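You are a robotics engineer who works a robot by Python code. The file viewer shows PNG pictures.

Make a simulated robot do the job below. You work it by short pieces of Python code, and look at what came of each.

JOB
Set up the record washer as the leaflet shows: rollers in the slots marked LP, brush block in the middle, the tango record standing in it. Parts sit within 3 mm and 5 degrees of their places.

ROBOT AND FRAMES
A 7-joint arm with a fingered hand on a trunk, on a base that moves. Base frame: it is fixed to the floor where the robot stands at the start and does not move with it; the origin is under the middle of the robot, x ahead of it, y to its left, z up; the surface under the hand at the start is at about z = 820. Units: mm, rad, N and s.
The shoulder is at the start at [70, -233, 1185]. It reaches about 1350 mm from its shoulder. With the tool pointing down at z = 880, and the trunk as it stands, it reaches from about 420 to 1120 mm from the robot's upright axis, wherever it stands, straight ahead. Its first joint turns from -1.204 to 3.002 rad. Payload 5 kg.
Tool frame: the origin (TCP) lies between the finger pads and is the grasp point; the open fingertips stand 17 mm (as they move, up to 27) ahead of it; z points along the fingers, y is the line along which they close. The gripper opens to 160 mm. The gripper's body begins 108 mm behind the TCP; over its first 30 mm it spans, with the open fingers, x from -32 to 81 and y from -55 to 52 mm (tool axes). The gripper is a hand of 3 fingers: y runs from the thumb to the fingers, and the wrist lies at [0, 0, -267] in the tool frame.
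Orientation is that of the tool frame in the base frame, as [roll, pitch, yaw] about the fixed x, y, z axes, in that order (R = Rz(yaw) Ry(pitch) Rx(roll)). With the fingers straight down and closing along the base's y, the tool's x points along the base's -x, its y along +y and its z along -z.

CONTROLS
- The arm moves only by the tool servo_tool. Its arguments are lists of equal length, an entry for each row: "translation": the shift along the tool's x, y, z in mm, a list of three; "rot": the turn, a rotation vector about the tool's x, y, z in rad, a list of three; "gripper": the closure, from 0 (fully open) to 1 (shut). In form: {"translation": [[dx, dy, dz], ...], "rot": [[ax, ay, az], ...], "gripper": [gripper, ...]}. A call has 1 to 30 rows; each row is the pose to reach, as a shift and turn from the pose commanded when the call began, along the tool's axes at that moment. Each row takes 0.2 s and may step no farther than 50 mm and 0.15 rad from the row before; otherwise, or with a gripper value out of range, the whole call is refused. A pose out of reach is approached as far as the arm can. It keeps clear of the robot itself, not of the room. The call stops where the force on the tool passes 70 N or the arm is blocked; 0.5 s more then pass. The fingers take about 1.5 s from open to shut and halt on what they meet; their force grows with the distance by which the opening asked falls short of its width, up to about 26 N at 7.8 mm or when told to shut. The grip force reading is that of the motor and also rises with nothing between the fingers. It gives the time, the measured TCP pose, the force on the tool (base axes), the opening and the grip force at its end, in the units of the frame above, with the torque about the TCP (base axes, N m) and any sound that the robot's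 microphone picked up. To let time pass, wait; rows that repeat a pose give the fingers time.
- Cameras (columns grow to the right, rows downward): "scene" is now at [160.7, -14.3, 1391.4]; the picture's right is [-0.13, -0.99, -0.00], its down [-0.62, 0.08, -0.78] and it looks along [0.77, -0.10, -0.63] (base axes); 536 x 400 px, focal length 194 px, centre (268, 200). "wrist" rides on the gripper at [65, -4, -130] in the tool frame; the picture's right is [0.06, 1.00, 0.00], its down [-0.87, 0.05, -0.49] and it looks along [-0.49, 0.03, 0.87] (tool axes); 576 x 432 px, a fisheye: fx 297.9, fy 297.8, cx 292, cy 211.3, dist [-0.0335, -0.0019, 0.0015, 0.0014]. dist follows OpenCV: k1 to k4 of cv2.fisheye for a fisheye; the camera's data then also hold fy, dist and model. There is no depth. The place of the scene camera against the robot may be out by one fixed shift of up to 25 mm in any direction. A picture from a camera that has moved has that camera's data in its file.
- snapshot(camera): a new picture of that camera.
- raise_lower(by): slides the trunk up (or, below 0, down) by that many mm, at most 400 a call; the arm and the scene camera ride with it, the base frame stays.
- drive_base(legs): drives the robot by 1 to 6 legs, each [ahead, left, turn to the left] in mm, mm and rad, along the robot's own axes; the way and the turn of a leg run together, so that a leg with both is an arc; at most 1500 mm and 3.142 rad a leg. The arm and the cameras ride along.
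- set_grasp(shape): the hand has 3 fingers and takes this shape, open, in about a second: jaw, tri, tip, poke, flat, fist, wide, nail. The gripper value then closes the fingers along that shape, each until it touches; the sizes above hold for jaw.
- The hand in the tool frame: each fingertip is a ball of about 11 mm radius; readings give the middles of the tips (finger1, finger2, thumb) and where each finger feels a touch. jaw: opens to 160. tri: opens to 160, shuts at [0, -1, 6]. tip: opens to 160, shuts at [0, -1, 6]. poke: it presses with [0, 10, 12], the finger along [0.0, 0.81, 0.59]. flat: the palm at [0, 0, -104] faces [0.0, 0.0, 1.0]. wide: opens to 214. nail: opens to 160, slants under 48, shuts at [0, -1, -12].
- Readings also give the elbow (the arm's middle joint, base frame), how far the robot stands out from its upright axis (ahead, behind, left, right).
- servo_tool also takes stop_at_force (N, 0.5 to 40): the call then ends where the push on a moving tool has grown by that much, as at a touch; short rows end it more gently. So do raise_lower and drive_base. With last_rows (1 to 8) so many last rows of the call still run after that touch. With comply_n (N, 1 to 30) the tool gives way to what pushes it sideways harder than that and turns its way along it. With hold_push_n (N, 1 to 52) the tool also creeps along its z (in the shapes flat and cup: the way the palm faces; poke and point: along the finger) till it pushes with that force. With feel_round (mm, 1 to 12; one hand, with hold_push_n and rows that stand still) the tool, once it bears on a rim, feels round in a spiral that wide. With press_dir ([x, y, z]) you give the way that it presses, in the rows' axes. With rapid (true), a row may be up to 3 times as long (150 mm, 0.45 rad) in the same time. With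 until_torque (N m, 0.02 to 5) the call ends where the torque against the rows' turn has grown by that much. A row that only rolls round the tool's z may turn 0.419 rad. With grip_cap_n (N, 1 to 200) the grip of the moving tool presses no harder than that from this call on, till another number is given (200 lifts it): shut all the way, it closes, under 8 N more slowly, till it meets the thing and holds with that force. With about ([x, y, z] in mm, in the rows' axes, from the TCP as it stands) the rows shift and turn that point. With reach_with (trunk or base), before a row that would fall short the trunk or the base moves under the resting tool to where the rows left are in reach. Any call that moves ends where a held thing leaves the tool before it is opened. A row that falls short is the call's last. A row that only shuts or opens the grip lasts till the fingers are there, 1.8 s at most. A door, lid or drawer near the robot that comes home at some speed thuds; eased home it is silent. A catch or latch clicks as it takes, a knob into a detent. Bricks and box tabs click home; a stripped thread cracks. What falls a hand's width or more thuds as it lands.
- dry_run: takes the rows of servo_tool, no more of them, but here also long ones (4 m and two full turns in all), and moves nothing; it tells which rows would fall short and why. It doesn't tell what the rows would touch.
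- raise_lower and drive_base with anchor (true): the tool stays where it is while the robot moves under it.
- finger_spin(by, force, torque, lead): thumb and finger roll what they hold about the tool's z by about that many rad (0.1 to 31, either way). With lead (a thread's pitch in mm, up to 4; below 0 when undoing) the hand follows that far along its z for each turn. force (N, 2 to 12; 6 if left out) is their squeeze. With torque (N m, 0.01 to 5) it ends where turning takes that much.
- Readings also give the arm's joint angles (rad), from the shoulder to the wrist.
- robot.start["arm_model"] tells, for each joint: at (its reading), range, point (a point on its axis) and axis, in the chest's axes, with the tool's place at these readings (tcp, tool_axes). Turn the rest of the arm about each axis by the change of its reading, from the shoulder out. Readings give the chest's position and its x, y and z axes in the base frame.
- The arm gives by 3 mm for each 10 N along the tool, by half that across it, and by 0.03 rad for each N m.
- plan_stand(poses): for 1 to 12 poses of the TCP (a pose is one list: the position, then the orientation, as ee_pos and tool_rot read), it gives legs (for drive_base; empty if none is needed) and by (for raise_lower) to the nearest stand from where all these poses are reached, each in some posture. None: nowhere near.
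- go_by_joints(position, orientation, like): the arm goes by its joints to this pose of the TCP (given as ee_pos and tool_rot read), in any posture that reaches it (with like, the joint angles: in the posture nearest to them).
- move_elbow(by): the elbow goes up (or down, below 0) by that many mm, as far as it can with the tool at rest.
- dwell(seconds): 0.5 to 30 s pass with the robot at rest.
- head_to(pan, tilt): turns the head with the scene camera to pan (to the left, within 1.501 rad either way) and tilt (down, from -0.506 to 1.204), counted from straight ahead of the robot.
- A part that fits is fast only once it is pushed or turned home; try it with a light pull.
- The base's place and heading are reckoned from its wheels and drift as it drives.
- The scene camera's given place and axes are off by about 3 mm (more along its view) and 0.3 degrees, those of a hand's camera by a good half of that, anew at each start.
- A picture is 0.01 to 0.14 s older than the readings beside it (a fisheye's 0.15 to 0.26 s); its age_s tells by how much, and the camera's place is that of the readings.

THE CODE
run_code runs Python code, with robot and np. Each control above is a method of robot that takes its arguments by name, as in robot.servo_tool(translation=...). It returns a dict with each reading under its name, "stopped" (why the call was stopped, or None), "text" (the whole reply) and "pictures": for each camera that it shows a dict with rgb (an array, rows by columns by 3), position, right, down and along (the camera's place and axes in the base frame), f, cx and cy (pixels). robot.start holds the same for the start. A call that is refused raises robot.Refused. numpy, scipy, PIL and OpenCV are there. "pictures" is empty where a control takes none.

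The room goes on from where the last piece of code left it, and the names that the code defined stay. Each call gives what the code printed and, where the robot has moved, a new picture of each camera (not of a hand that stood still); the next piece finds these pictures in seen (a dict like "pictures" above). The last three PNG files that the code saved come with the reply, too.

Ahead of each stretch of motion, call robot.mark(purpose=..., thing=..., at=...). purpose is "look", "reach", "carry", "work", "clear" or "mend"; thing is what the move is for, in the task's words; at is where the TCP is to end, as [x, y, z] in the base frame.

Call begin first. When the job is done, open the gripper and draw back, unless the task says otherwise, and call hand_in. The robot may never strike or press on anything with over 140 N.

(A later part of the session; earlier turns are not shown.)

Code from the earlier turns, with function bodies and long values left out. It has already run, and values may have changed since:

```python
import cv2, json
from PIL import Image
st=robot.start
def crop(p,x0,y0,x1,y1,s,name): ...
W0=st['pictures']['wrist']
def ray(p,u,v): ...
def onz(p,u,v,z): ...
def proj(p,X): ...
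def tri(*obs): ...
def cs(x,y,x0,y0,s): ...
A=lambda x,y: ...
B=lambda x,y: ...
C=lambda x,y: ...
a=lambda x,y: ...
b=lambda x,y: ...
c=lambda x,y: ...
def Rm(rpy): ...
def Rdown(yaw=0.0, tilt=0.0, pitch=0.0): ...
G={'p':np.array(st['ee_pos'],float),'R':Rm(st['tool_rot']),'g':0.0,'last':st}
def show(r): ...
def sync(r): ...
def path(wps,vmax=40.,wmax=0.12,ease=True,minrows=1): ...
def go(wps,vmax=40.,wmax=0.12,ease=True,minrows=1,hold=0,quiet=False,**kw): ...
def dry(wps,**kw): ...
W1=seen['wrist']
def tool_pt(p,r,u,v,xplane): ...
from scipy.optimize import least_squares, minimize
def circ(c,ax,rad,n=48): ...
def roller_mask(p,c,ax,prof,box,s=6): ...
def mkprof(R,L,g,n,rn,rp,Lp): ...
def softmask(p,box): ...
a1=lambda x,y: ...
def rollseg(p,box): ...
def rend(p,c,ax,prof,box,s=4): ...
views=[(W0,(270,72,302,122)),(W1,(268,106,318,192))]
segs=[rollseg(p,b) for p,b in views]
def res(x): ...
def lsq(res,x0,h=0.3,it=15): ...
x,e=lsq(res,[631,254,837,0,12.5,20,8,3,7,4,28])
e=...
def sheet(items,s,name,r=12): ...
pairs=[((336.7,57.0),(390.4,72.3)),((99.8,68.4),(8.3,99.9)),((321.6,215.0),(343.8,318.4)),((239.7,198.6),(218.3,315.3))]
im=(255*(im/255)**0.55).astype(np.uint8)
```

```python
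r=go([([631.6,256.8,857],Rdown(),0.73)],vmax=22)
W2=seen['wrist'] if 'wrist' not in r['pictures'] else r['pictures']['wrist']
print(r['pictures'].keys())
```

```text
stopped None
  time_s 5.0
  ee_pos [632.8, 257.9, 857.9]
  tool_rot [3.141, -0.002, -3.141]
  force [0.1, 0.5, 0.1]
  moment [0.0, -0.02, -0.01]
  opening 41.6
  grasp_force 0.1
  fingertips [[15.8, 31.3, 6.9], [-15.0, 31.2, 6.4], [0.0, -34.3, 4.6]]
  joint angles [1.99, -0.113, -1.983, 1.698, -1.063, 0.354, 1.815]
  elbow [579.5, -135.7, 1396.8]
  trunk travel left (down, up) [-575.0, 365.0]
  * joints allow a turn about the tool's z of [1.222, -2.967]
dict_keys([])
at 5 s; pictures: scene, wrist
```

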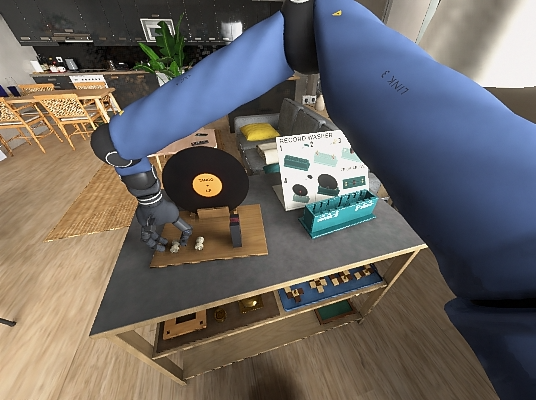

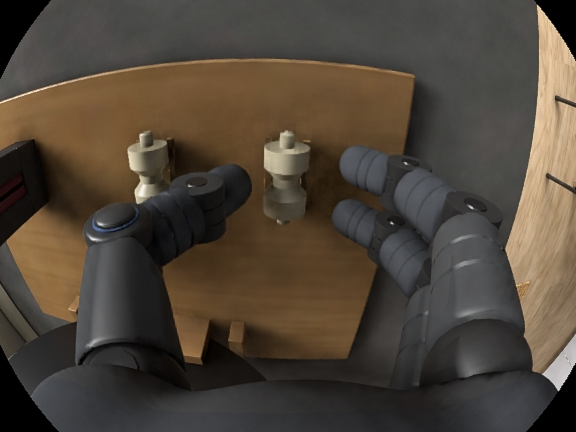

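```python
W2=seen['wrist'];print(r['text']);print(W2['position'])
views=[(W0,(270,72,302,122)),(W1,(268,106,318,192)),(W2,(256,122,318,232))]
segs=[rollseg(p,b) for p,b in views]
x,e=lsq(res,[631,254,845,0,12,19,8,3,7,4,27]);print(x,e)
views=views[1:];segs=segs[1:]
x2,e=lsq(res,x);print(x2,e)
def overlay(p,box,curves,s,name,gam=0.7):
    x0,y0,x1,y1=box
    im=Image.fromarray((255*(np.asarray(p['rgb'])/255.)**gam).astype(np.uint8)).crop(box).resize((int((x1-x0)*s),int((y1-y0)*s)),Image.BICUBIC)
    im=np.array(im)
    for cv in curves:
        q=(proj(p,cv)-[x0,y0]+0.5)*s-0.5
        if len(q)==1: cv2.drawMarker(im,tuple(int(round(t)) for t in q[0]),(255,0,0),cv2.MARKER_CROSS,10,1)
        else: cv2.polylines(im,[(q*16).astype(np.int32)],False,(255,0,0),1,cv2.LINE_AA,4)
    Image.fromarray(im).save(name)
def rollcurves(c,ax,d):
    ax=np.array(ax,float);R_,L,g,n,rn,rp,Lp=d
    return [circ(c+ax*t*sg,ax,rr) for sg in(1,-1) for t,rr in[(L,R_),(g,R_),(Lp,rp)]]
def tips(r): 
    R=Rm(r['tool_rot']);return [np.array(r['ee_pos'])+R@np.array(t) for t in r['fingertips']]
def balls(p,cs_,rad=11): return [circ(c,c-np.array(p['position']),rad) for c in cs_]
overlay(W2,(190,110,400,250),rollcurves(x2[:3],[1,0,0],x2[4:])+balls(W2,tips(r)),5,'a.png')
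```

```text
time_s: 5.0
ee_pos: [632.8, 257.9, 857.9]
tool_rot: [3.141, -0.002, -3.141]
force: [0.1, 0.5, 0.1]
moment: [0.0, -0.02, -0.01]
opening: 41.6
grasp_force: 0.1
shape: tip
fingertips: [[15.8, 31.3, 6.9], [-15.0, 31.2, 6.4], [0.0, -34.3, 4.6]]
joint angles: [1.99, -0.113, -1.983, 1.698, -1.063, 0.354, 1.815]
elbow: [579.5, -135.7, 1396.8]
joints allow a turn about the tool's z of: [1.222, -2.967]
trunk travel left (down, up): [-575.0, 365.0]
robot x, y, heading: [2.4, 1.0, -0.005]
stands out: [690.0, 280.0, 336.0, 310.0]
chest position: [6.0, -0.6, 1185.5]
chest axes: [[1.0, 0.0, -0.0047], [0.0, 1.0, 0.0005], [0.0047, -0.0005, 1.0]]
head pan, tilt: [-0.127, 0.675]
[567.9 255.2 988.3]
[633.39 255.16 835.     0.32  12.15  19.41   8.21   2.49   7.2    3.85  27.01] 138.12140525359283
[635.97 255.24 828.63   0.34  12.62  20.14   8.53   2.6    7.47   3.97  28.06] 88.70224142508474
at 5 s; pictures: a.png
```

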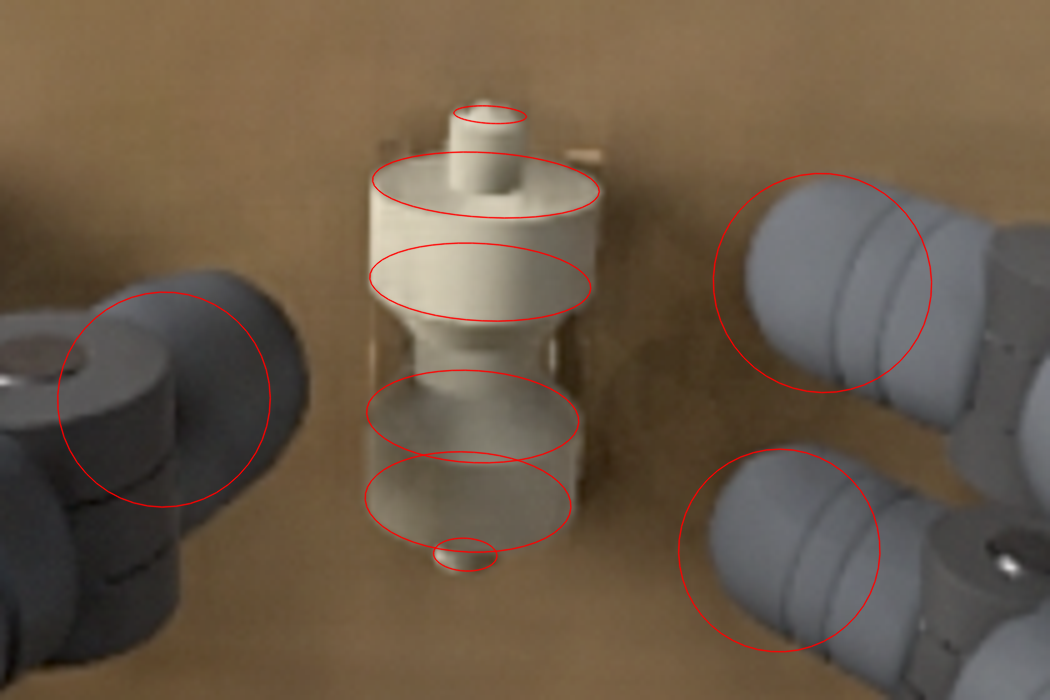

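```python
Wv=[W0,W1,W2]
items=[(W0,*a(240,135)),(W1,183.3,113.3),(W2,145.5,132.5),(W2,414,75),(W0,*a(812,138)),(W1,293.3,113.5),(W2,287,131.5),(W2,348,359)]
sheet(items,10,'a.png')
print(tri(*items[:3]),tri(*items[1:3]),tri(items[0],items[2]))
print(tri((W0,336.7,57.0),(W1,390.4,72.3),items[3]),tri((W1,390.4,72.3),items[3]))
print(tri((W0,321.6,215.0),(W1,343.8,318.4),items[7]),tri((W1,343.8,318.4),items[7]))
```

```text
(array([606.02, 174.53, 838.19]), [1.1, 0.8, 0.8]) (array([608.11, 171.51, 831.12]), [0.0, 0.0]) (array([605.74, 174.54, 837.64]), [0.9, 0.9])
(array([567.07, 323.52, 827.71]), [0.7, 1.0, 0.5]) (array([567.4 , 327.34, 817.72]), [0.6, 0.6])
(array([821.6 , 325.89, 830.02]), [0.4, 1.4, 1.0]) (array([831.56, 328.59, 822.95]), [0.9, 0.9])
at 5 s; pictures: a.png
```

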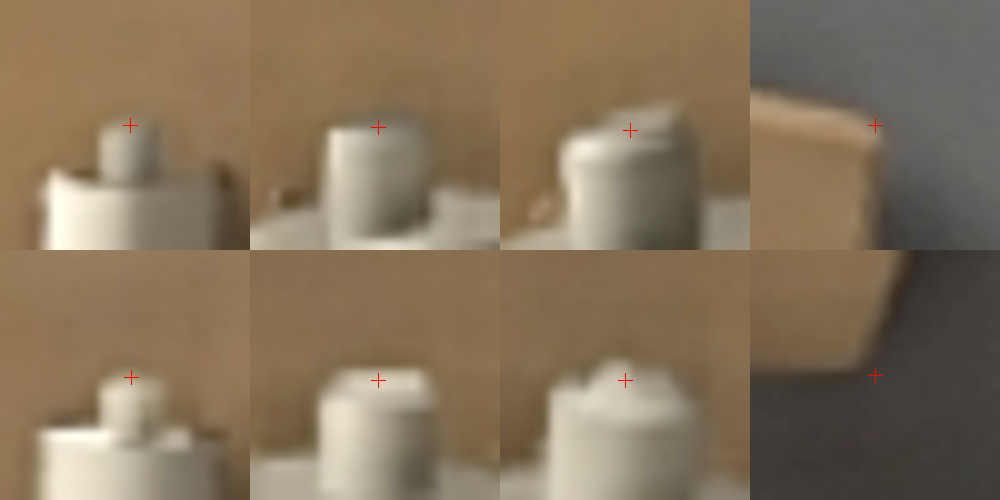

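```python
r=go([([631.4,256.3,848.8],Rdown(),0.76)],vmax=10)
rows=dict(translation=[[0,0,0]],rot=[[0,0,0]],gripper=[1.0])
r=robot.servo_tool(**rows,grip_cap_n=7);G['g']=1.0;print(r['text'])
```

```text
stopped None
  time_s 5.7
  ee_pos [632.3, 256.6, 849.0]
  tool_rot [3.141, -0.002, -3.141]
  force [-0.3, 0.2, 0.6]
  moment [-0.01, -0.01, -0.01]
  opening 39.1
  grasp_force 0.1
  fingertips [[14.7, 30.0, 5.9], [-14.5, 29.4, 6.7], [-0.2, -31.2, 4.6]]
  joint angles [1.977, -0.115, -1.988, 1.698, -1.061, 0.342, 1.815]
  elbow [585.6, -133.7, 1391.5]
  trunk travel left (down, up) [-575.0, 365.0]
  * joints allow a turn about the tool's z of [1.222, -2.793]
time_s: 7.4
ee_pos: [632.2, 256.3, 849.5]
tool_rot: [3.141, -0.002, -3.141]
force: [0.8, -0.7, 0.1]
mean force: [-0.07, -0.12, 0.21]
moment: [-0.02, -0.01, -0.02]
opening: 16.8
grasp_force: 5.3
shape: tip
fingertips: [[14.3, 17.8, 5.7], [-15.0, 17.6, 5.5], [-0.6, -20.8, 4.7]]
touch: [[14.7, 9.5, 7.2], [-14.7, 9.8, 6.6], [2.2, -12.9, 6.3]]
joint angles: [1.977, -0.115, -1.988, 1.698, -1.061, 0.342, 1.815]
elbow: [585.6, -133.7, 1391.5]
joints allow a turn about the tool's z of: [1.222, -2.793]
trunk travel left (down, up): [-575.0, 365.0]
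robot x, y, heading: [2.4, 1.0, -0.005]
stands out: [689.0, 280.0, 326.0, 311.0]
chest position: [5.9, -0.8, 1185.5]
chest axes: [[1.0, 0.0, -0.0046], [0.0, 1.0, 0.0006], [0.0046, -0.0006, 1.0]]
head pan, tilt: [-0.127, 0.675]
at 7 s; pictures: scene, wrist
```

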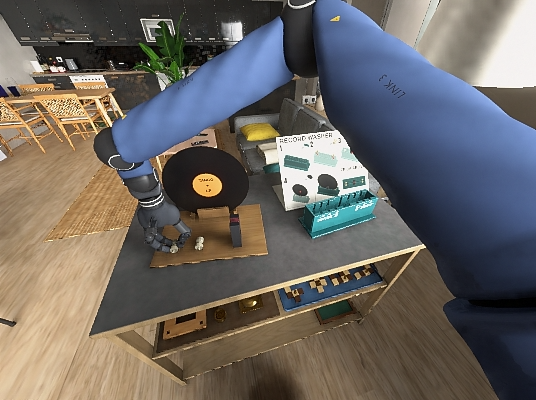

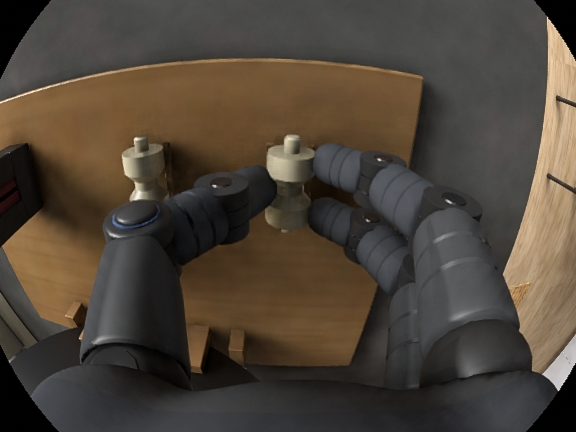

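```python
W3=seen['wrist'];r3=r
def cam_in_tool(p,r):
    R=Rm(r['tool_rot']);return dict(position=R.T@(np.array(p['position'])-np.array(r['ee_pos'])),right=R.T@p['right'],down=R.T@p['down'],along=R.T@p['along'])
CT=cam_in_tool(W3,r3);print(CT)
def vcam(pos,R):
    d=dict(W3);d.update(position=np.array(pos)+R@CT['position'],right=R@CT['right'],down=R@CT['down'],along=R@CT['along']);return d
yaw=np.radians(14.4)
ex=np.array([np.cos(yaw),np.sin(yaw),0]);ey=np.array([-np.sin(yaw),np.cos(yaw),0]);ez=np.array([0,0,1.])
Cw=np.array([668,-227,0])-ey*150
def line(p,q,n=20): return np.linspace(p,q,n)
def washer_curves(Cw,ex,ey,zt=907,L=150,Wd=33):
    P=lambda a,b,z:Cw+ex*a+ey*b+ez*z
    cv=[]
    for z in (zt,826):
        cv+=[line(P(-Wd,L,z),P(-Wd,-L,z)),line(P(Wd,L,z),P(Wd,-L,z)),line(P(-Wd,L,z),P(Wd,L,z)),line(P(-Wd,-L,z),P(Wd,-L,z))]
    for b in(115,90,60,-60,-90,-115): cv.append(line(P(-Wd,b,zt-8),P(-Wd,b,zt-22)))
    return cv
ims=[]
for pos in [(535,-300,975),(570,-310,960),(600,-250,1000),(690,-270,1000)]:
    v=vcam(pos,Rdown(yaw));overlay(v,(0,0,576,432),washer_curves(Cw,ex,ey),1,'t.png');ims.append(np.array(Image.open('t.png')))
Image.fromarray(np.vstack([np.hstack(ims[:2]),np.hstack(ims[2:])])).save('t.png')
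dry([([632,256,880],Rdown(),1),([615,170,985],Rdown(0.03),1),([575,-80,1010],Rdown(0.15),1),([560,-305,965],Rdown(yaw),1)])
```

```text
{'position': array([  64.76,   -2.38, -131.37]), 'right': array([0.06, 1.  , 0.  ]), 'down': array([-0.87,  0.05, -0.49]), 'along': array([-0.49,  0.03,  0.87])}
21 every row is in reach
fingertips at the last pose, as now bent (base frame): [[541.0, -291.0, 960.0], [570.0, -283.0, 960.0], [565.0, -324.0, 961.0]]
at 7 s; pictures: scene, wrist, t.png
```

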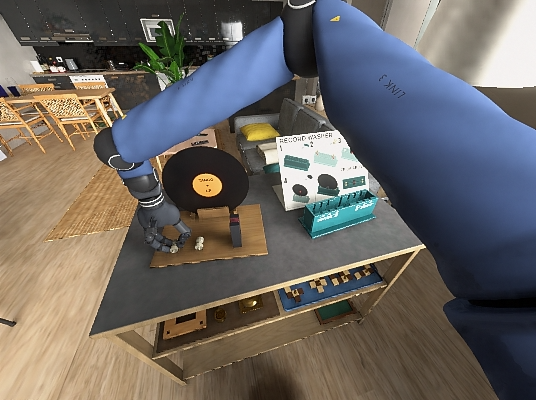

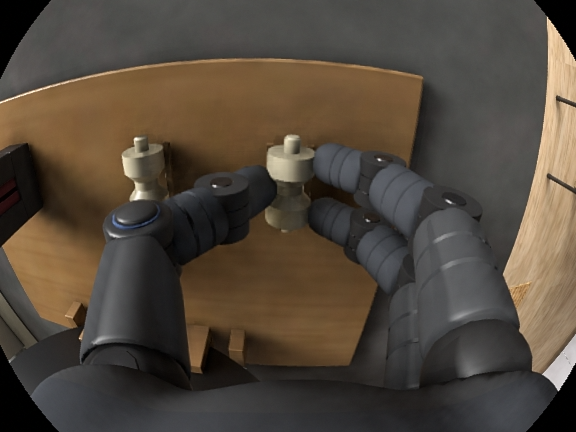

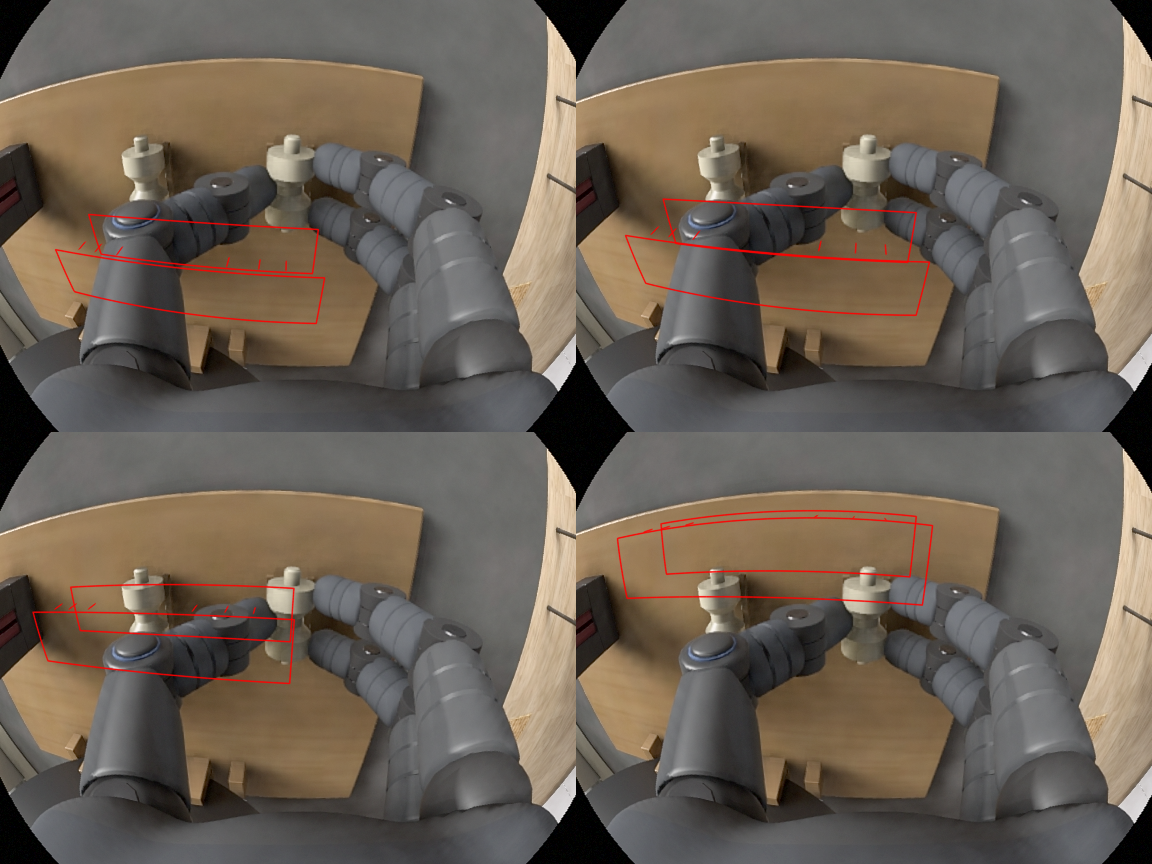

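```python
robot.mark(purpose='carry',thing='first roller to the left LP slot',at=[675,-258,920])
r=go([([631.4,256,880],Rdown(),1),([620,175,985],Rdown(0.03),1),([590,-60,1012],Rdown(0.14),1),([570,-300,965],Rdown(yaw),1)],vmax=40)
print(r.get('touch'))
```

```text
(synced)
  stopped stopped in row 7: the held thing left the tool; the commanded pose is now the measured one
  time_s 9.1
  ee_pos [626.8, 213.9, 961.4]
  tool_rot [3.141, 0.002, -3.127]
  force [-0.3, 0.2, -0.9]
  moment [-0.05, 0.01, -0.04]
  opening 3.2
  grasp_force 0.0
  fingertips [[15.2, 11.7, 6.0], [-14.9, 12.2, 6.0], [-0.4, -13.1, 4.6]]
  joint angles [2.119, -0.009, -1.913, 1.792, -1.114, 0.452, 1.798]
  elbow [557.7, -191.1, 1467.5]
  trunk travel left (down, up) [-576.0, 364.0]
  * joints allow a turn about the tool's z of [1.222, -4.014]
  * heard thud
  * stopped in row 7 the held thing left the tool; the commanded pose is now the measured one
None
at 9 s; pictures: scene, wrist
```

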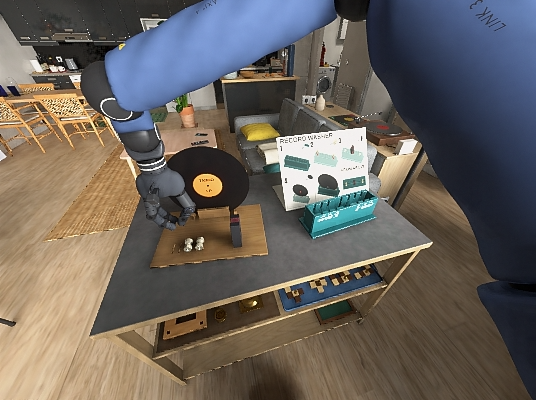

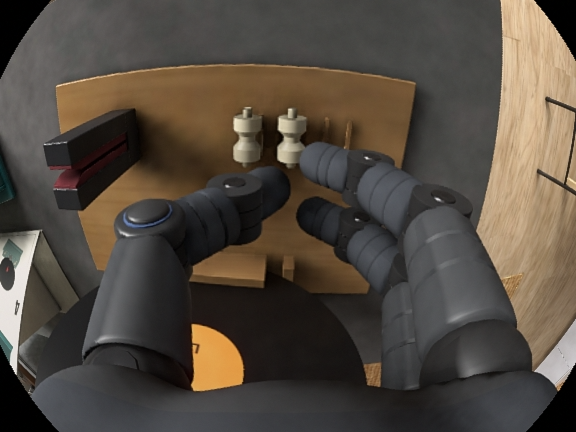

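```python
W4=seen['wrist'];r4=r
print(r4['text']);print(W4['position'])
overlay(W4,(220,95,370,190),[],7,'a.png')
overlay(W3,(190,110,400,250),balls(W3,tips(r3))+[[np.array(r3['ee_pos'])+Rm(r3['tool_rot'])@np.array(t)] for t in r3['touch']],5,'b.png')
```

```text
time_s: 9.1
ee_pos: [626.8, 213.9, 961.4]
tool_rot: [3.141, 0.002, -3.127]
force: [-0.3, 0.2, -0.9]
moment: [-0.05, 0.01, -0.04]
opening: 3.2
grasp_force: 0.0
shape: tip
fingertips: [[15.2, 11.7, 6.0], [-14.9, 12.2, 6.0], [-0.4, -13.1, 4.6]]
joint angles: [2.119, -0.009, -1.913, 1.792, -1.114, 0.452, 1.798]
elbow: [557.7, -191.1, 1467.5]
joints allow a turn about the tool's z of: [1.222, -4.014]
trunk travel left (down, up): [-576.0, 364.0]
robot x, y, heading: [2.4, 1.0, -0.005]
stands out: [684.0, 280.0, 280.0, 308.0]
chest position: [6.5, 0.3, 1186.3]
chest axes: [[1.0, -0.0004, -0.0054], [0.0004, 1.0, -0.0008], [0.0054, 0.0008, 1.0]]
head pan, tilt: [-0.127, 0.675]
heard: thud
stopped in row 7: the held thing left the tool; the commanded pose is now the measured one
[ 561.4  209.8 1092.1]
at 9 s; pictures: a.png, b.png
```

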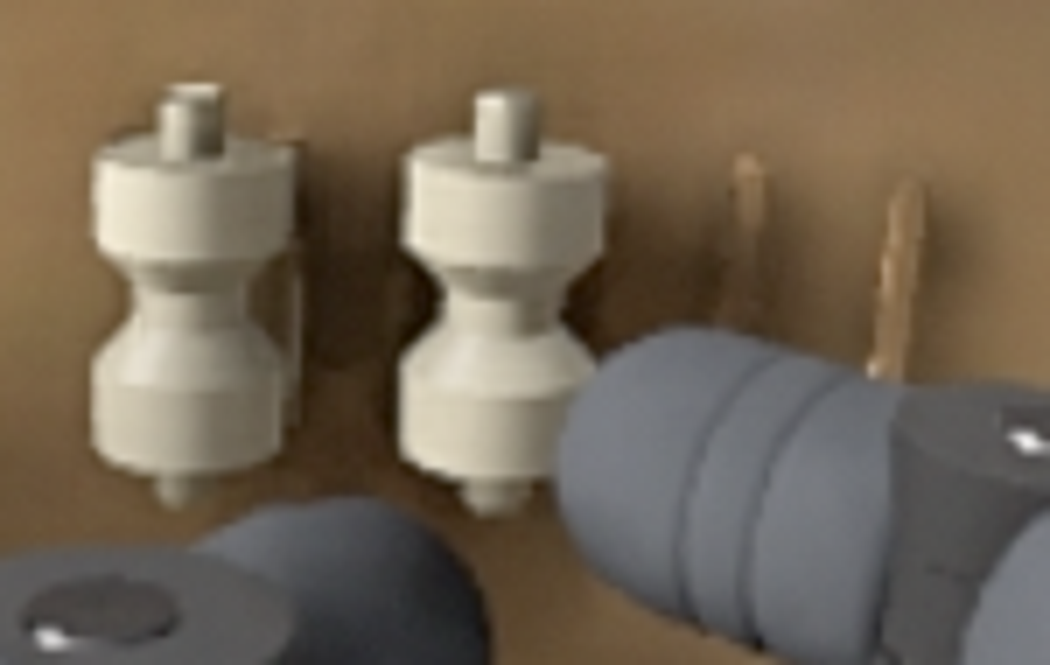

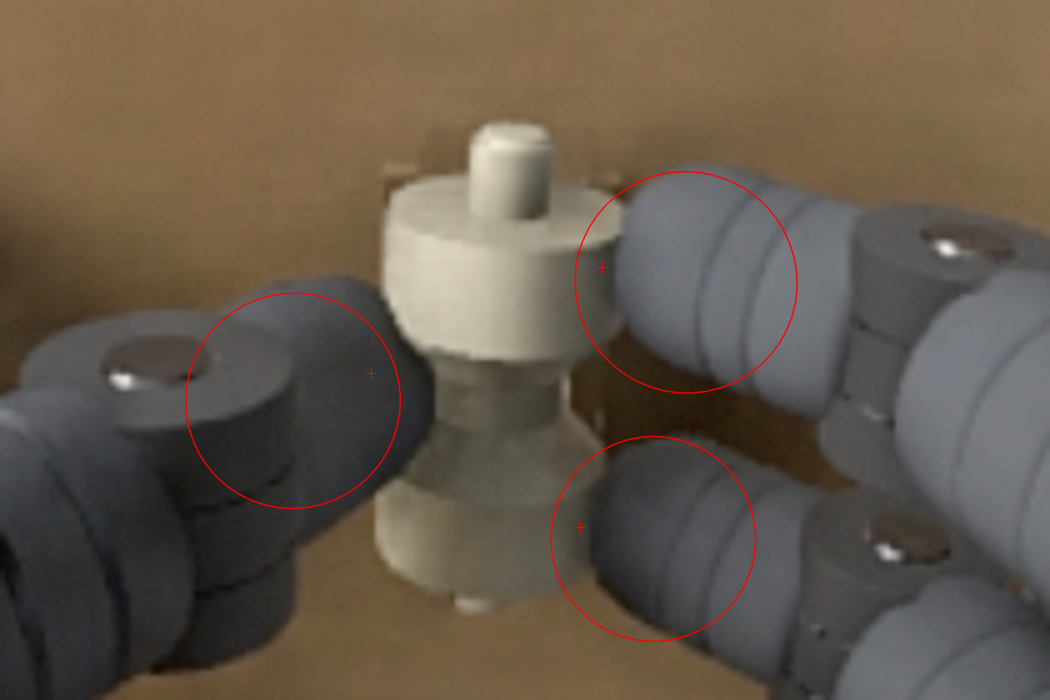

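```python
def edges_fit(views,x0,free,dims,it=8,h=0.3):
    segs=[rollseg(p,b) for p,b,m in views]
    x0=np.array(x0,float)
    def rs(y):
        x=x0.copy();x[free]=y
        c=x[:3];ax=[np.cos(x[3]/30),np.sin(x[3]/30),0];prof=mkprof(*(np.array(dims)*x[4]/12))
        out=[]
        for (p,b,m),s in zip(views,segs):
            d=cv2.GaussianBlur(rend(p,c,ax,prof,b)-s,(0,0),0.8)
            if m is not None: d=d*m(*np.meshgrid(np.arange(b[0],b[2]),np.arange(b[1],b[3])))
            out.append(d.ravel())
        return np.concatenate(out)
    y,e=lsq(rs,x0[free],h=h,it=it);x=x0.copy();x[free]=y;return x,e
dims=[12,19.1,8.1,2.5,7.1,3.8,26.7]
v2=[(W0,(214,72,246,122),None),(W1,(162,106,210,170),lambda u,v:v<160),(W2,(120,124,178,190),lambda u,v:(v<183)&(u<172)),(W3,(114,128,174,190),lambda u,v:v<183),(W4,(227,100,268,172),lambda u,v:v<165)]
x,e=edges_fit(v2,[632,174.5,837,0,12],[0,1,2,3,4],dims);print('roller2 all',x,e)
for v in v2: print(edges_fit([v],x,[0,1,4],dims))
xf,e=edges_fit([(W4,(272,100,312,174),lambda u,v:~((u>297)&(v>138)))],[631,211,x[2],0,12],[0,1,3,4],dims);print('fallen',xf,e)
```

```text
roller2 all [632.9  174.7  838.86   0.36  11.88] 193.25197909345167
(array([631.74, 174.36, 838.86,   0.36,  11.81]), np.float64(13.771455118655469))
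(array([633.37, 174.17, 838.86,   0.36,  11.97]), np.float64(18.462186859000383))
(array([632.45, 175.44, 838.86,   0.36,  11.82]), np.float64(31.496916653496598))
(array([632.73, 174.11, 838.86,   0.36,  11.73]), np.float64(30.745287842096488))
(array([633.44, 175.03, 838.86,   0.36,  12.06]), np.float64(23.83248479118053))
fallen [631.72 214.06 838.86   1.07  12.08] 66.5657640799702
at 9 s; pictures: none, as the robot has not moved
```

```python
a4=lambda x,y:cs(x,y,220,95,7);a3=lambda x,y:cs(x,y,190,110,5)
print(tri((W4,*a4(748,160)),(W3,*a3(400,172))),tri((W4,*a4(908,184)),(W3,*a3(600,180))))
for z in (828,830,832):print([onz(W4,*a4(*q),z) for q in [(735,175),(765,175),(888,220),(925,220),(748,160)]])
print('rail of cradle 2',tri((W1,*a1(254,118)),(W4,*a4(290,138))))
cor=[[(W0,336.7,57.0),(W1,390.4,72.3),(W2,414.2,76),(W3,422,76.5),(W4,415.5,83.5)],[(W0,99.8,68.4),(W1,8.3,99.9),(W4,56,85)],[(W0,321.6,215.0),(W1,343.8,318.4),(W2,346.6,358.6),(W3,351,366)]]
sheet(sum(cor,[]),10,'a.png')
for c_ in cor: print(tri(*c_))
```

```text
(array([612.29, 244.59, 829.61]), [0.3, 0.3]) (array([613.48, 266.24, 825.65]), [0.2, 0.2])
[array([614.5 , 243.19, 828.  ]), array([614.09, 247.06, 828.  ]), array([618.33, 263.86, 828.  ]), array([617.75, 268.77, 828.  ]), array([612.32, 244.65, 828.  ])]
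[array([614.09, 242.94, 830.  ]), array([613.69, 246.78, 830.  ]), array([617.9 , 263.45, 830.  ]), array([617.32, 268.32, 830.  ]), array([611.94, 244.38, 830.  ])]
[array([613.69, 242.69, 832.  ]), array([613.29, 246.5 , 832.  ]), array([617.47, 263.04, 832.  ]), array([616.89, 267.87, 832.  ]), array([611.55, 244.12, 832.  ])]
rail of cradle 2 (array([613.27, 186.27, 830.68]), [0.2, 0.2])
(array([567.21, 323.28, 828.91]), [0.8, 0.8, 0.5, 0.7, 0.7])
(array([571.01, -53.98, 826.7 ]), [0.2, 0.4, 0.4])
(array([821.37, 325.91, 830.23]), [0.3, 1.5, 1.6, 1.7])
at 9 s; pictures: a.png
```

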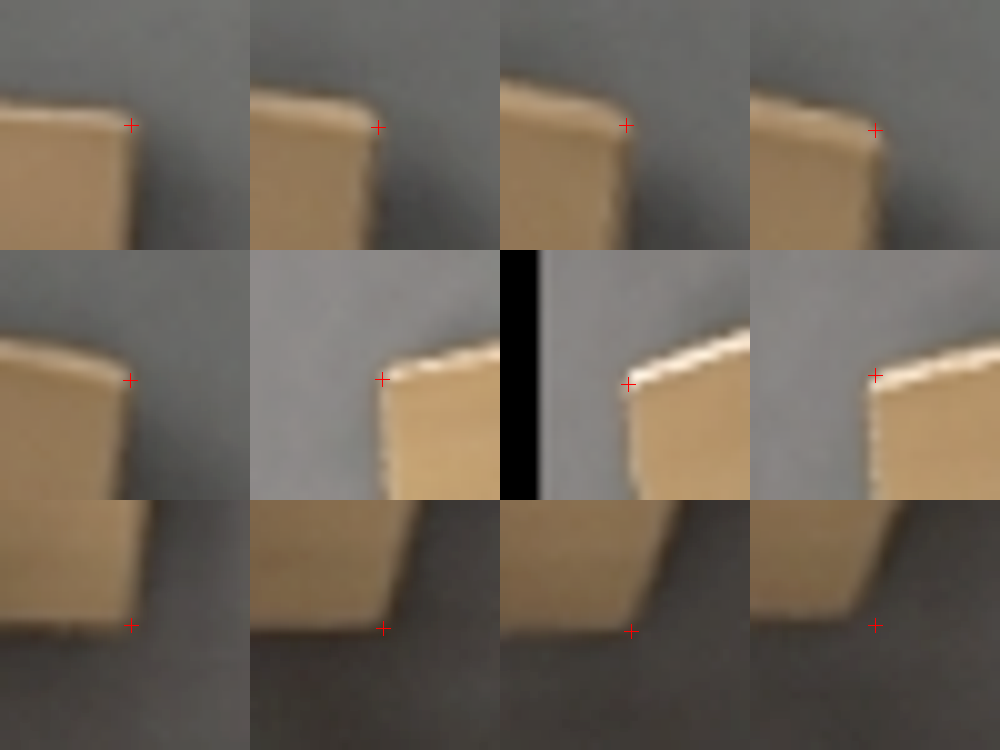

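```python
def fitball(p,pts):
    ds=np.array([ray(p,*q)[1] for q in pts])
    f=lambda x:np.arccos(np.clip(ds@(x[:3]/np.linalg.norm(x[:3])),-1,1))-x[3]
    s=least_squares(lambda x:np.r_[f(x)*300,np.linalg.norm(x[:3])-1],np.r_[ds.mean(0),0.07]);d=s.x[:3]/np.linalg.norm(s.x[:3]);return d,s.x[3]
print(proj(W4,tips(r4)))
overlay(W4,(240,130,370,250),balls(W4,tips(r4)),8,'a.png')
overlay(W0,(90,140,200,230),balls(W0,tips(st)),5,'b.png')
overlay(W0,(410,145,520,250),balls(W0,tips(st)),5,'c.png')
for p,rr in[(W0,st),(W3,r3),(W4,r4)]: print(cam_in_tool(p,rr)['position'])
```

```text
[[315.82 163.76]
 [311.22 216.69]
 [264.15 190.72]]
[  64.66   -2.68 -129.87]
[  64.76   -2.38 -131.37]
[  65.19   -3.07 -130.83]
at 9 s; pictures: a.png, b.png, c.png
```

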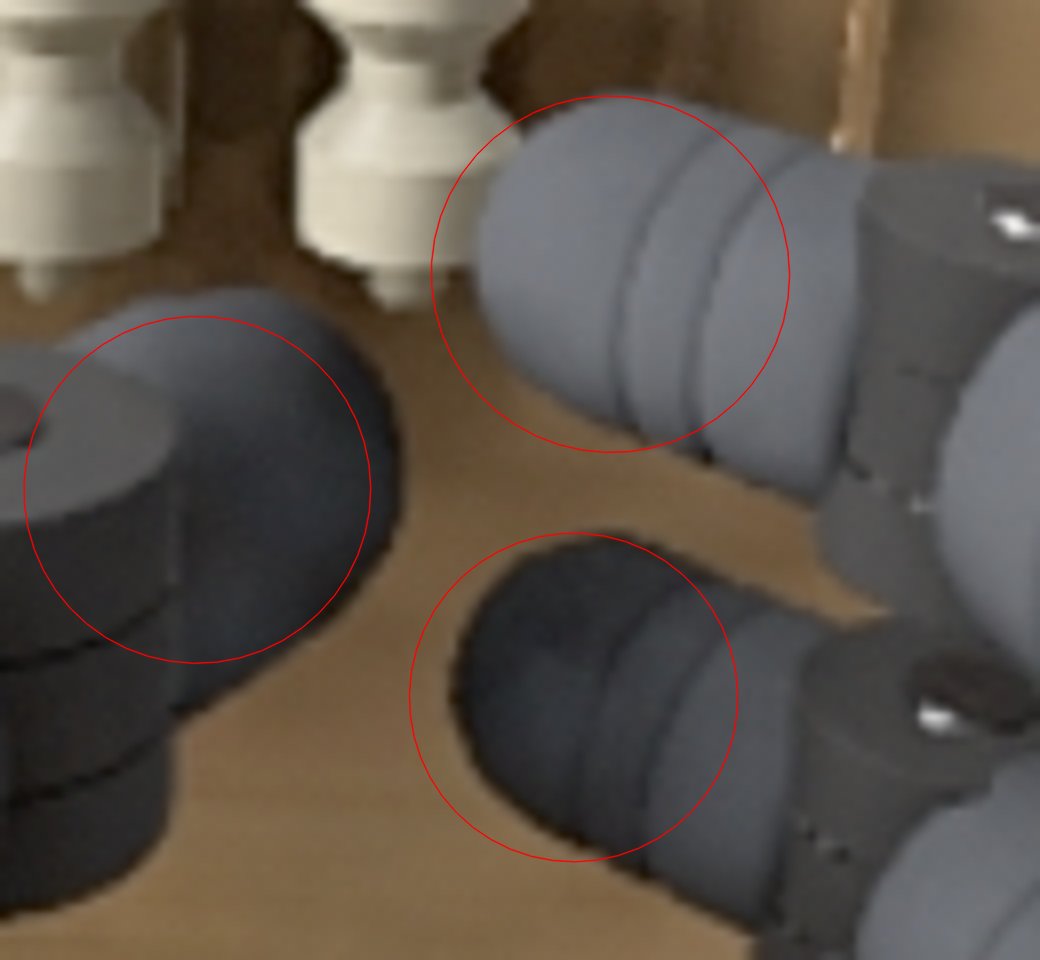

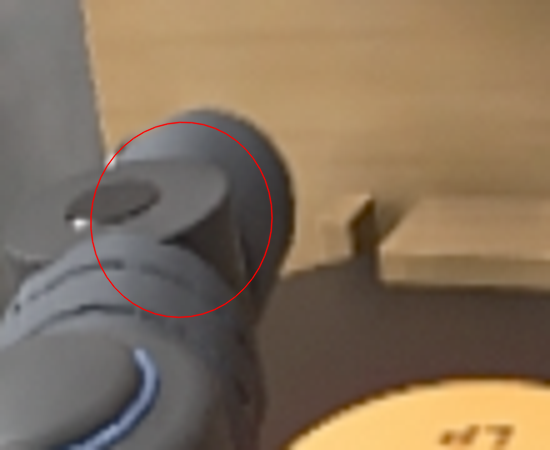

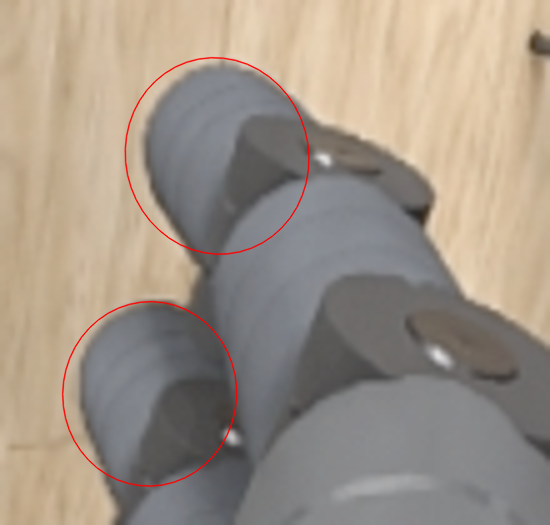

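```python
robot.mark(purpose='mend',thing='fallen roller: regrip it at its axis',at=[632,234,843])
r=go([([631,216.5,900],Rdown(0.0),0.85),([632.2,217,872],Rdown(0.0),0.85)],vmax=22,grip_cap_n=4)
```

```text
stopped None
  time_s 10.9
  ee_pos [632.6, 216.0, 871.8]
  tool_rot [3.14, 0.0, 3.139]
  force [-0.3, 0.2, 0.3]
  moment [-0.03, 0.0, 0.02]
  opening 23.4
  grasp_force 0.0
  fingertips [[15.0, 22.1, 6.6], [-15.0, 23.3, 6.1], [0.0, -24.6, 5.4]]
  joint angles [2.005, -0.038, -1.976, 1.777, -1.073, 0.337, 1.813]
  elbow [579.1, -178.5, 1412.7]
  trunk travel left (down, up) [-576.0, 364.0]
  * joints allow a turn about the tool's z of [1.222, -3.491]
at 11 s; pictures: scene, wrist
```

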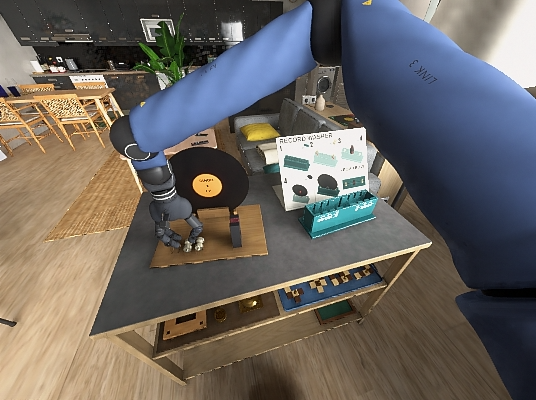

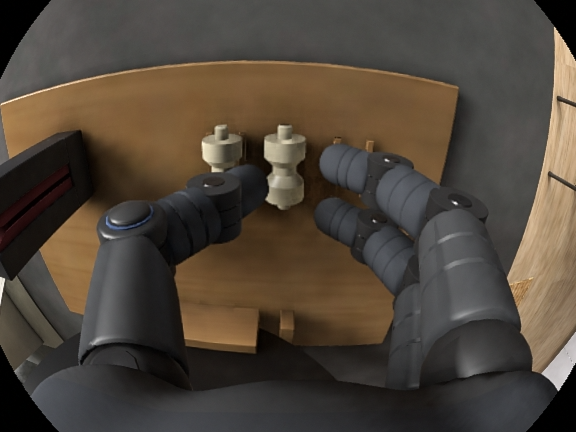

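```python
W5=seen['wrist'];r5=r
xf5,e=edges_fit([(W5,(258,116,314,216),lambda u,v:~((u<271)&(v>162)))],xf,[0,1,3,4],dims);print('fallen',xf5,e)
x25,e=edges_fit([(W5,(196,116,250,164),None)],x,[0,1,4],dims);print('r2',x25,e)
print('rails',onz(W5,337,138,829.7),onz(W5,370,142,829.7))
# seen tips
def onplane_tool(p,r,u,v,z):
    R=Rm(r['tool_rot']);o,d=ray(p,u,v);ot=R.T@(o-np.array(r['ee_pos']));dt=R.T@d
    t=(z-ot[2])/dt[2];return o+d*t
print('thumb',onplane_tool(W5,r5,268.5-23.7,164.5+23.7,5),'f1',onplane_tool(W5,r5,319+20.3,143+20.3,6),'f2',onplane_tool(W5,r5,314.5+18.7,197+18.7,6))
overlay(W5,(190,110,400,250),balls(W5,[onplane_tool(W5,r5,268.5-23.7,164.5+23.7,5)],12)+balls(W5,[onplane_tool(W5,r5,319+20.3,143+20.3,6),onplane_tool(W5,r5,314.5+18.7,197+18.7,6)],10),5,'a.png')
overlay(W5,(0,115,110,290),[],6,'b.png',0.55)
```

```text
fallen [630.7  213.04 838.86   1.1   11.75] 27.2494185910653
r2 [632.31 175.89 838.86   0.36  11.79] 7.3957086446977245
rails [612.39 244.11 829.7 ] [612.91 265.11 829.7 ]
thumb [631.87 193.84 866.76] f1 [615.8  240.44 865.84] f2 [645.85 241.08 865.84]
at 11 s; pictures: a.png, b.png
```

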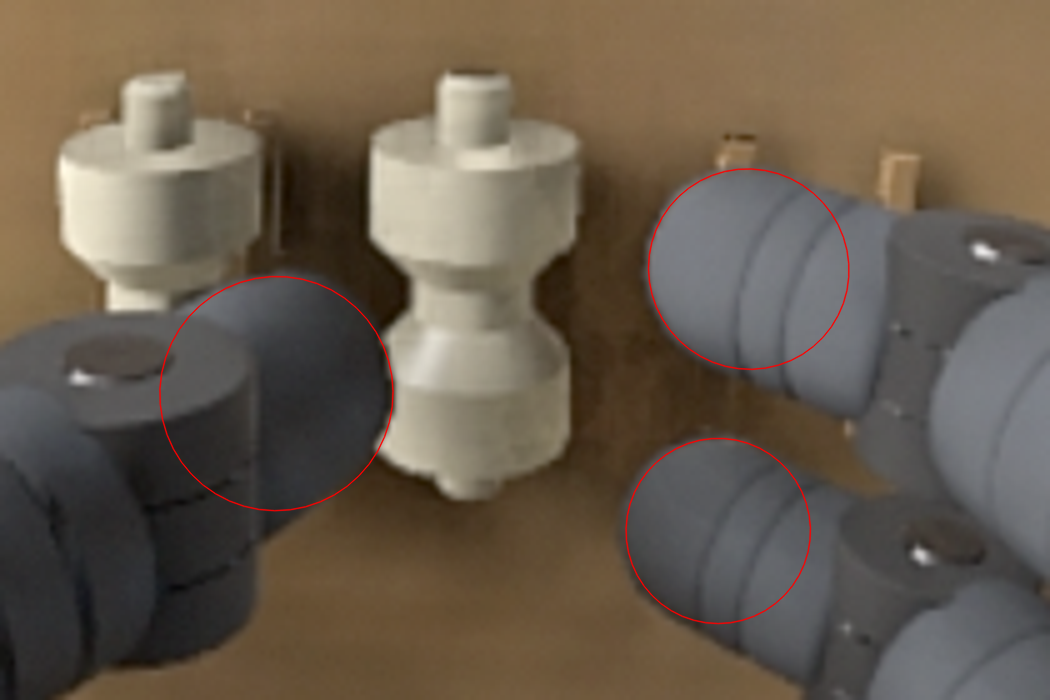

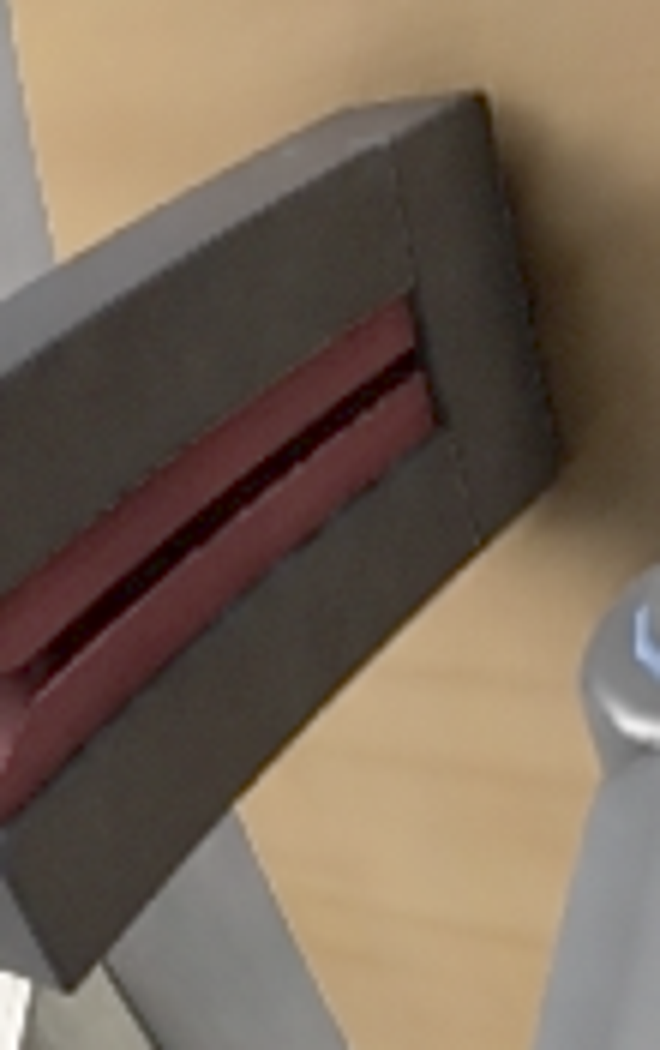

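```python
p0=G['p'].copy();R0=G['R']
r=go([(p0+[-0.4,0.7,-9],R0,0.85),(p0+[-0.4,2.2,-18],R0,0.85),(p0+[-0.4,6.2,-22.3],R0,0.85),(p0+[-0.4,13.5,-23.5],R0,0.85),(p0+[-0.4,14.3,-27],R0,0.85),(p0+[-0.4,14.3,-36],R0,0.85)],vmax=4,ease=False,stop_at_force=2.5)
print(r.get('touch'))
```

```text
(synced)
  stopped stopped in row 11: the force on the tool changed by as much as was asked; the commanded pose now lies on the row's line, as far along as the tool got
  time_s 13.6
  ee_pos [630.2, 228.8, 846.2]
  tool_rot [3.14, 0.002, 3.139]
  force [0.4, 0.1, 0.1]
  moment [-0.05, 0.05, 0.01]
  opening 24.0
  grasp_force 0.0
  fingertips [[15.0, 22.1, 6.6], [-14.6, 22.6, 5.3], [0.0, -24.6, 5.4]]
  joint angles [1.979, -0.07, -1.993, 1.752, -1.059, 0.316, 1.82]
  elbow [588.8, -162.2, 1392.3]
  trunk travel left (down, up) [-575.0, 365.0]
  * touch [None, None, [1.8, -26.3, 18.1]]
  * joints allow a turn about the tool's z of [1.222, -3.316]
  * stopped in row 11 the force on the tool changed by as much as was asked; the commanded pose now lies on the row's line, as far along as the tool got
[None, None, [1.8, -26.3, 18.1]]
at 14 s; pictures: scene, wrist
```

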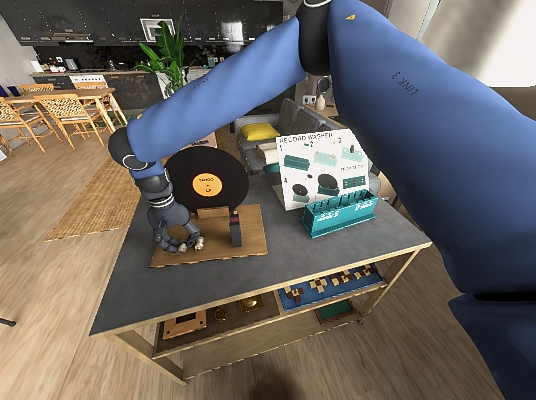

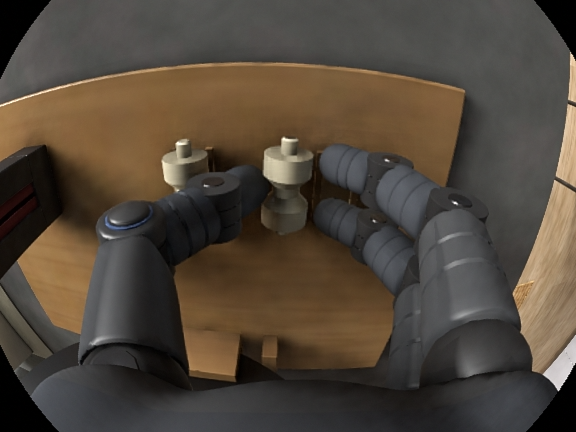

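```python
W6=seen['wrist'];r6=r
xf6,e=edges_fit([(W6,(254,128,318,240),lambda u,v:~((u<276)&(v>162)&(v<210)))],[631,227,840,1.1,12],[0,1,3,4],dims);print('fallen',xf6,e)
print('rails',onz(W6,317.5,151,831),'f1',onplane_tool(W6,r6,319.5+20.3,143+20.3,6),'thumb',onplane_tool(W6,r6,271-23.7,164.5+23.7,5))
overlay(W6,(190,120,400,250),[],5,'a.png',0.55)
print(G['p'])
```

```text
fallen [629.29 228.12 840.    -0.41  11.62] 177.60535020410214
rails [611.83 243.18 831.  ] f1 [614.35 253.66 840.21] thumb [630.06 208.79 841.17]
[630.2 228.8 846.2]
at 14 s; pictures: a.png
```

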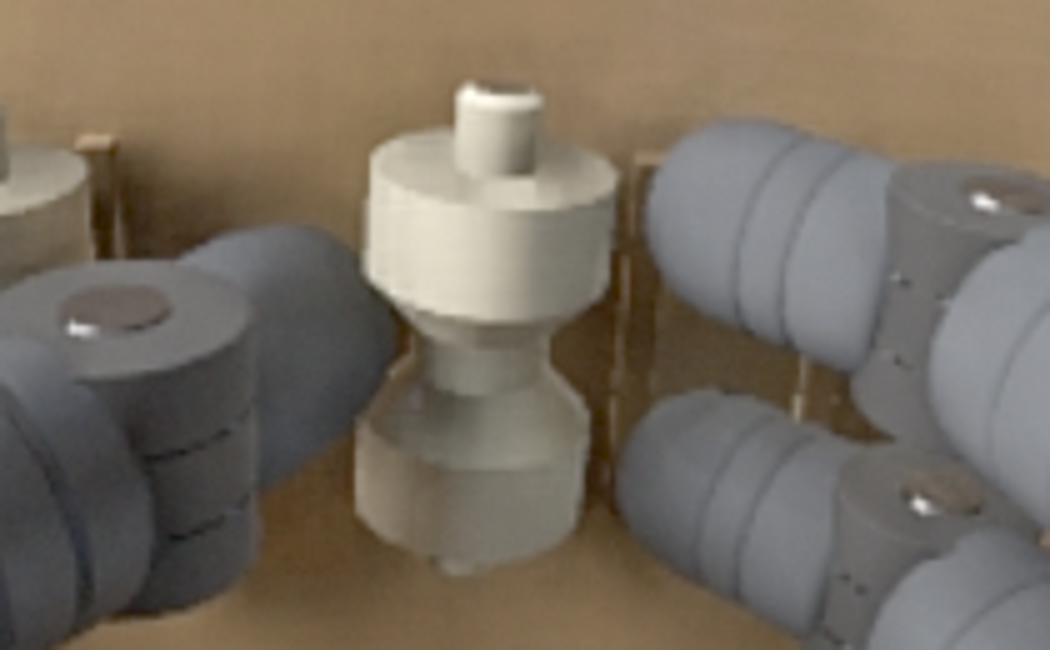

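```python
p0=G['p'].copy()
r=go([(p0+[0,2.5,-1.2],Rdown(0.0,-0.04),0.87)],vmax=2,ease=False,quiet=True)
print(r['force'],r['ee_pos'],r.get('touch'))
r=robot.servo_tool(translation=[[0,0,0]],rot=[[0,0,0]],gripper=[1.0],grip_cap_n=4);G['g']=1.0;show(r)
Wa=robot.snapshot(camera='wrist')['pictures']['wrist'];ra=r
r=go([(G['p']+[0,0,12],G['R'],1)],vmax=6)
Wb=robot.snapshot(camera='wrist')['pictures']['wrist'];rb=r
def strip(ps,box,s,name,gam=0.6):
    Image.fromarray(np.hstack([np.array(Image.fromarray((255*(np.asarray(p['rgb'])/255.)**gam).astype(np.uint8)).crop(box).resize(((box[2]-box[0])*s,(box[3]-box[1])*s),Image.BICUBIC)) for p in ps])).save(name)
strip([Wa,Wb],(240,120,350,250),5,'a.png')
```

```text
[-0.9, 0.7, 5.0] [632.1, 233.1, 846.5] [[14.1, 17.9, 17.9], [-16.0, 18.4, 18.2], [0.3, -14.0, 4.6]]
  stopped None
  time_s 15.2
  ee_pos [631.1, 232.7, 847.7]
  tool_rot [-3.105, -0.001, -3.138]
  force [-0.7, 1.1, 4.8]
  moment [0.13, -0.01, 0.02]
  opening 17.1
  grasp_force 4.3
  fingertips [[15.2, 18.9, 6.7], [-14.6, 17.3, 6.4], [0.3, -20.9, 5.0]]
  joint angles [1.984, -0.101, -2.0, 1.723, -1.082, 0.344, 1.806]
  elbow [586.0, -143.2, 1394.6]
  trunk travel left (down, up) [-575.0, 365.0]
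  * mean force [-0.09, 0.99, 4.36]
  * touch [[15.4, 14.2, 14.7], [-15.3, 14.3, 15.0], [0.2, -12.3, 5.3]]
  * joints allow a turn about the tool's z of [1.222, -2.967]
  stopped None
  time_s 16.2
  ee_pos [631.4, 233.2, 857.9]
  tool_rot [-3.103, 0.0, -3.137]
  force [0.4, -1.1, 0.2]
  moment [-0.02, -0.03, 0.0]
  opening 16.4
  grasp_force 4.2
  fingertips [[15.2, 18.9, 6.7], [-15.1, 18.5, 5.9], [0.6, -19.7, 5.0]]
  joint angles [1.997, -0.098, -1.99, 1.724, -1.094, 0.356, 1.805]
  elbow [581.2, -144.4, 1400.9]
  trunk travel left (down, up) [-575.0, 365.0]
  * touch [[14.4, 8.6, 5.7], [-14.9, 9.2, 5.7], [-0.7, -12.8, 5.0]]
  * joints allow a turn about the tool's z of [1.222, -2.967]
at 16 s; pictures: scene, wrist, a.png
```

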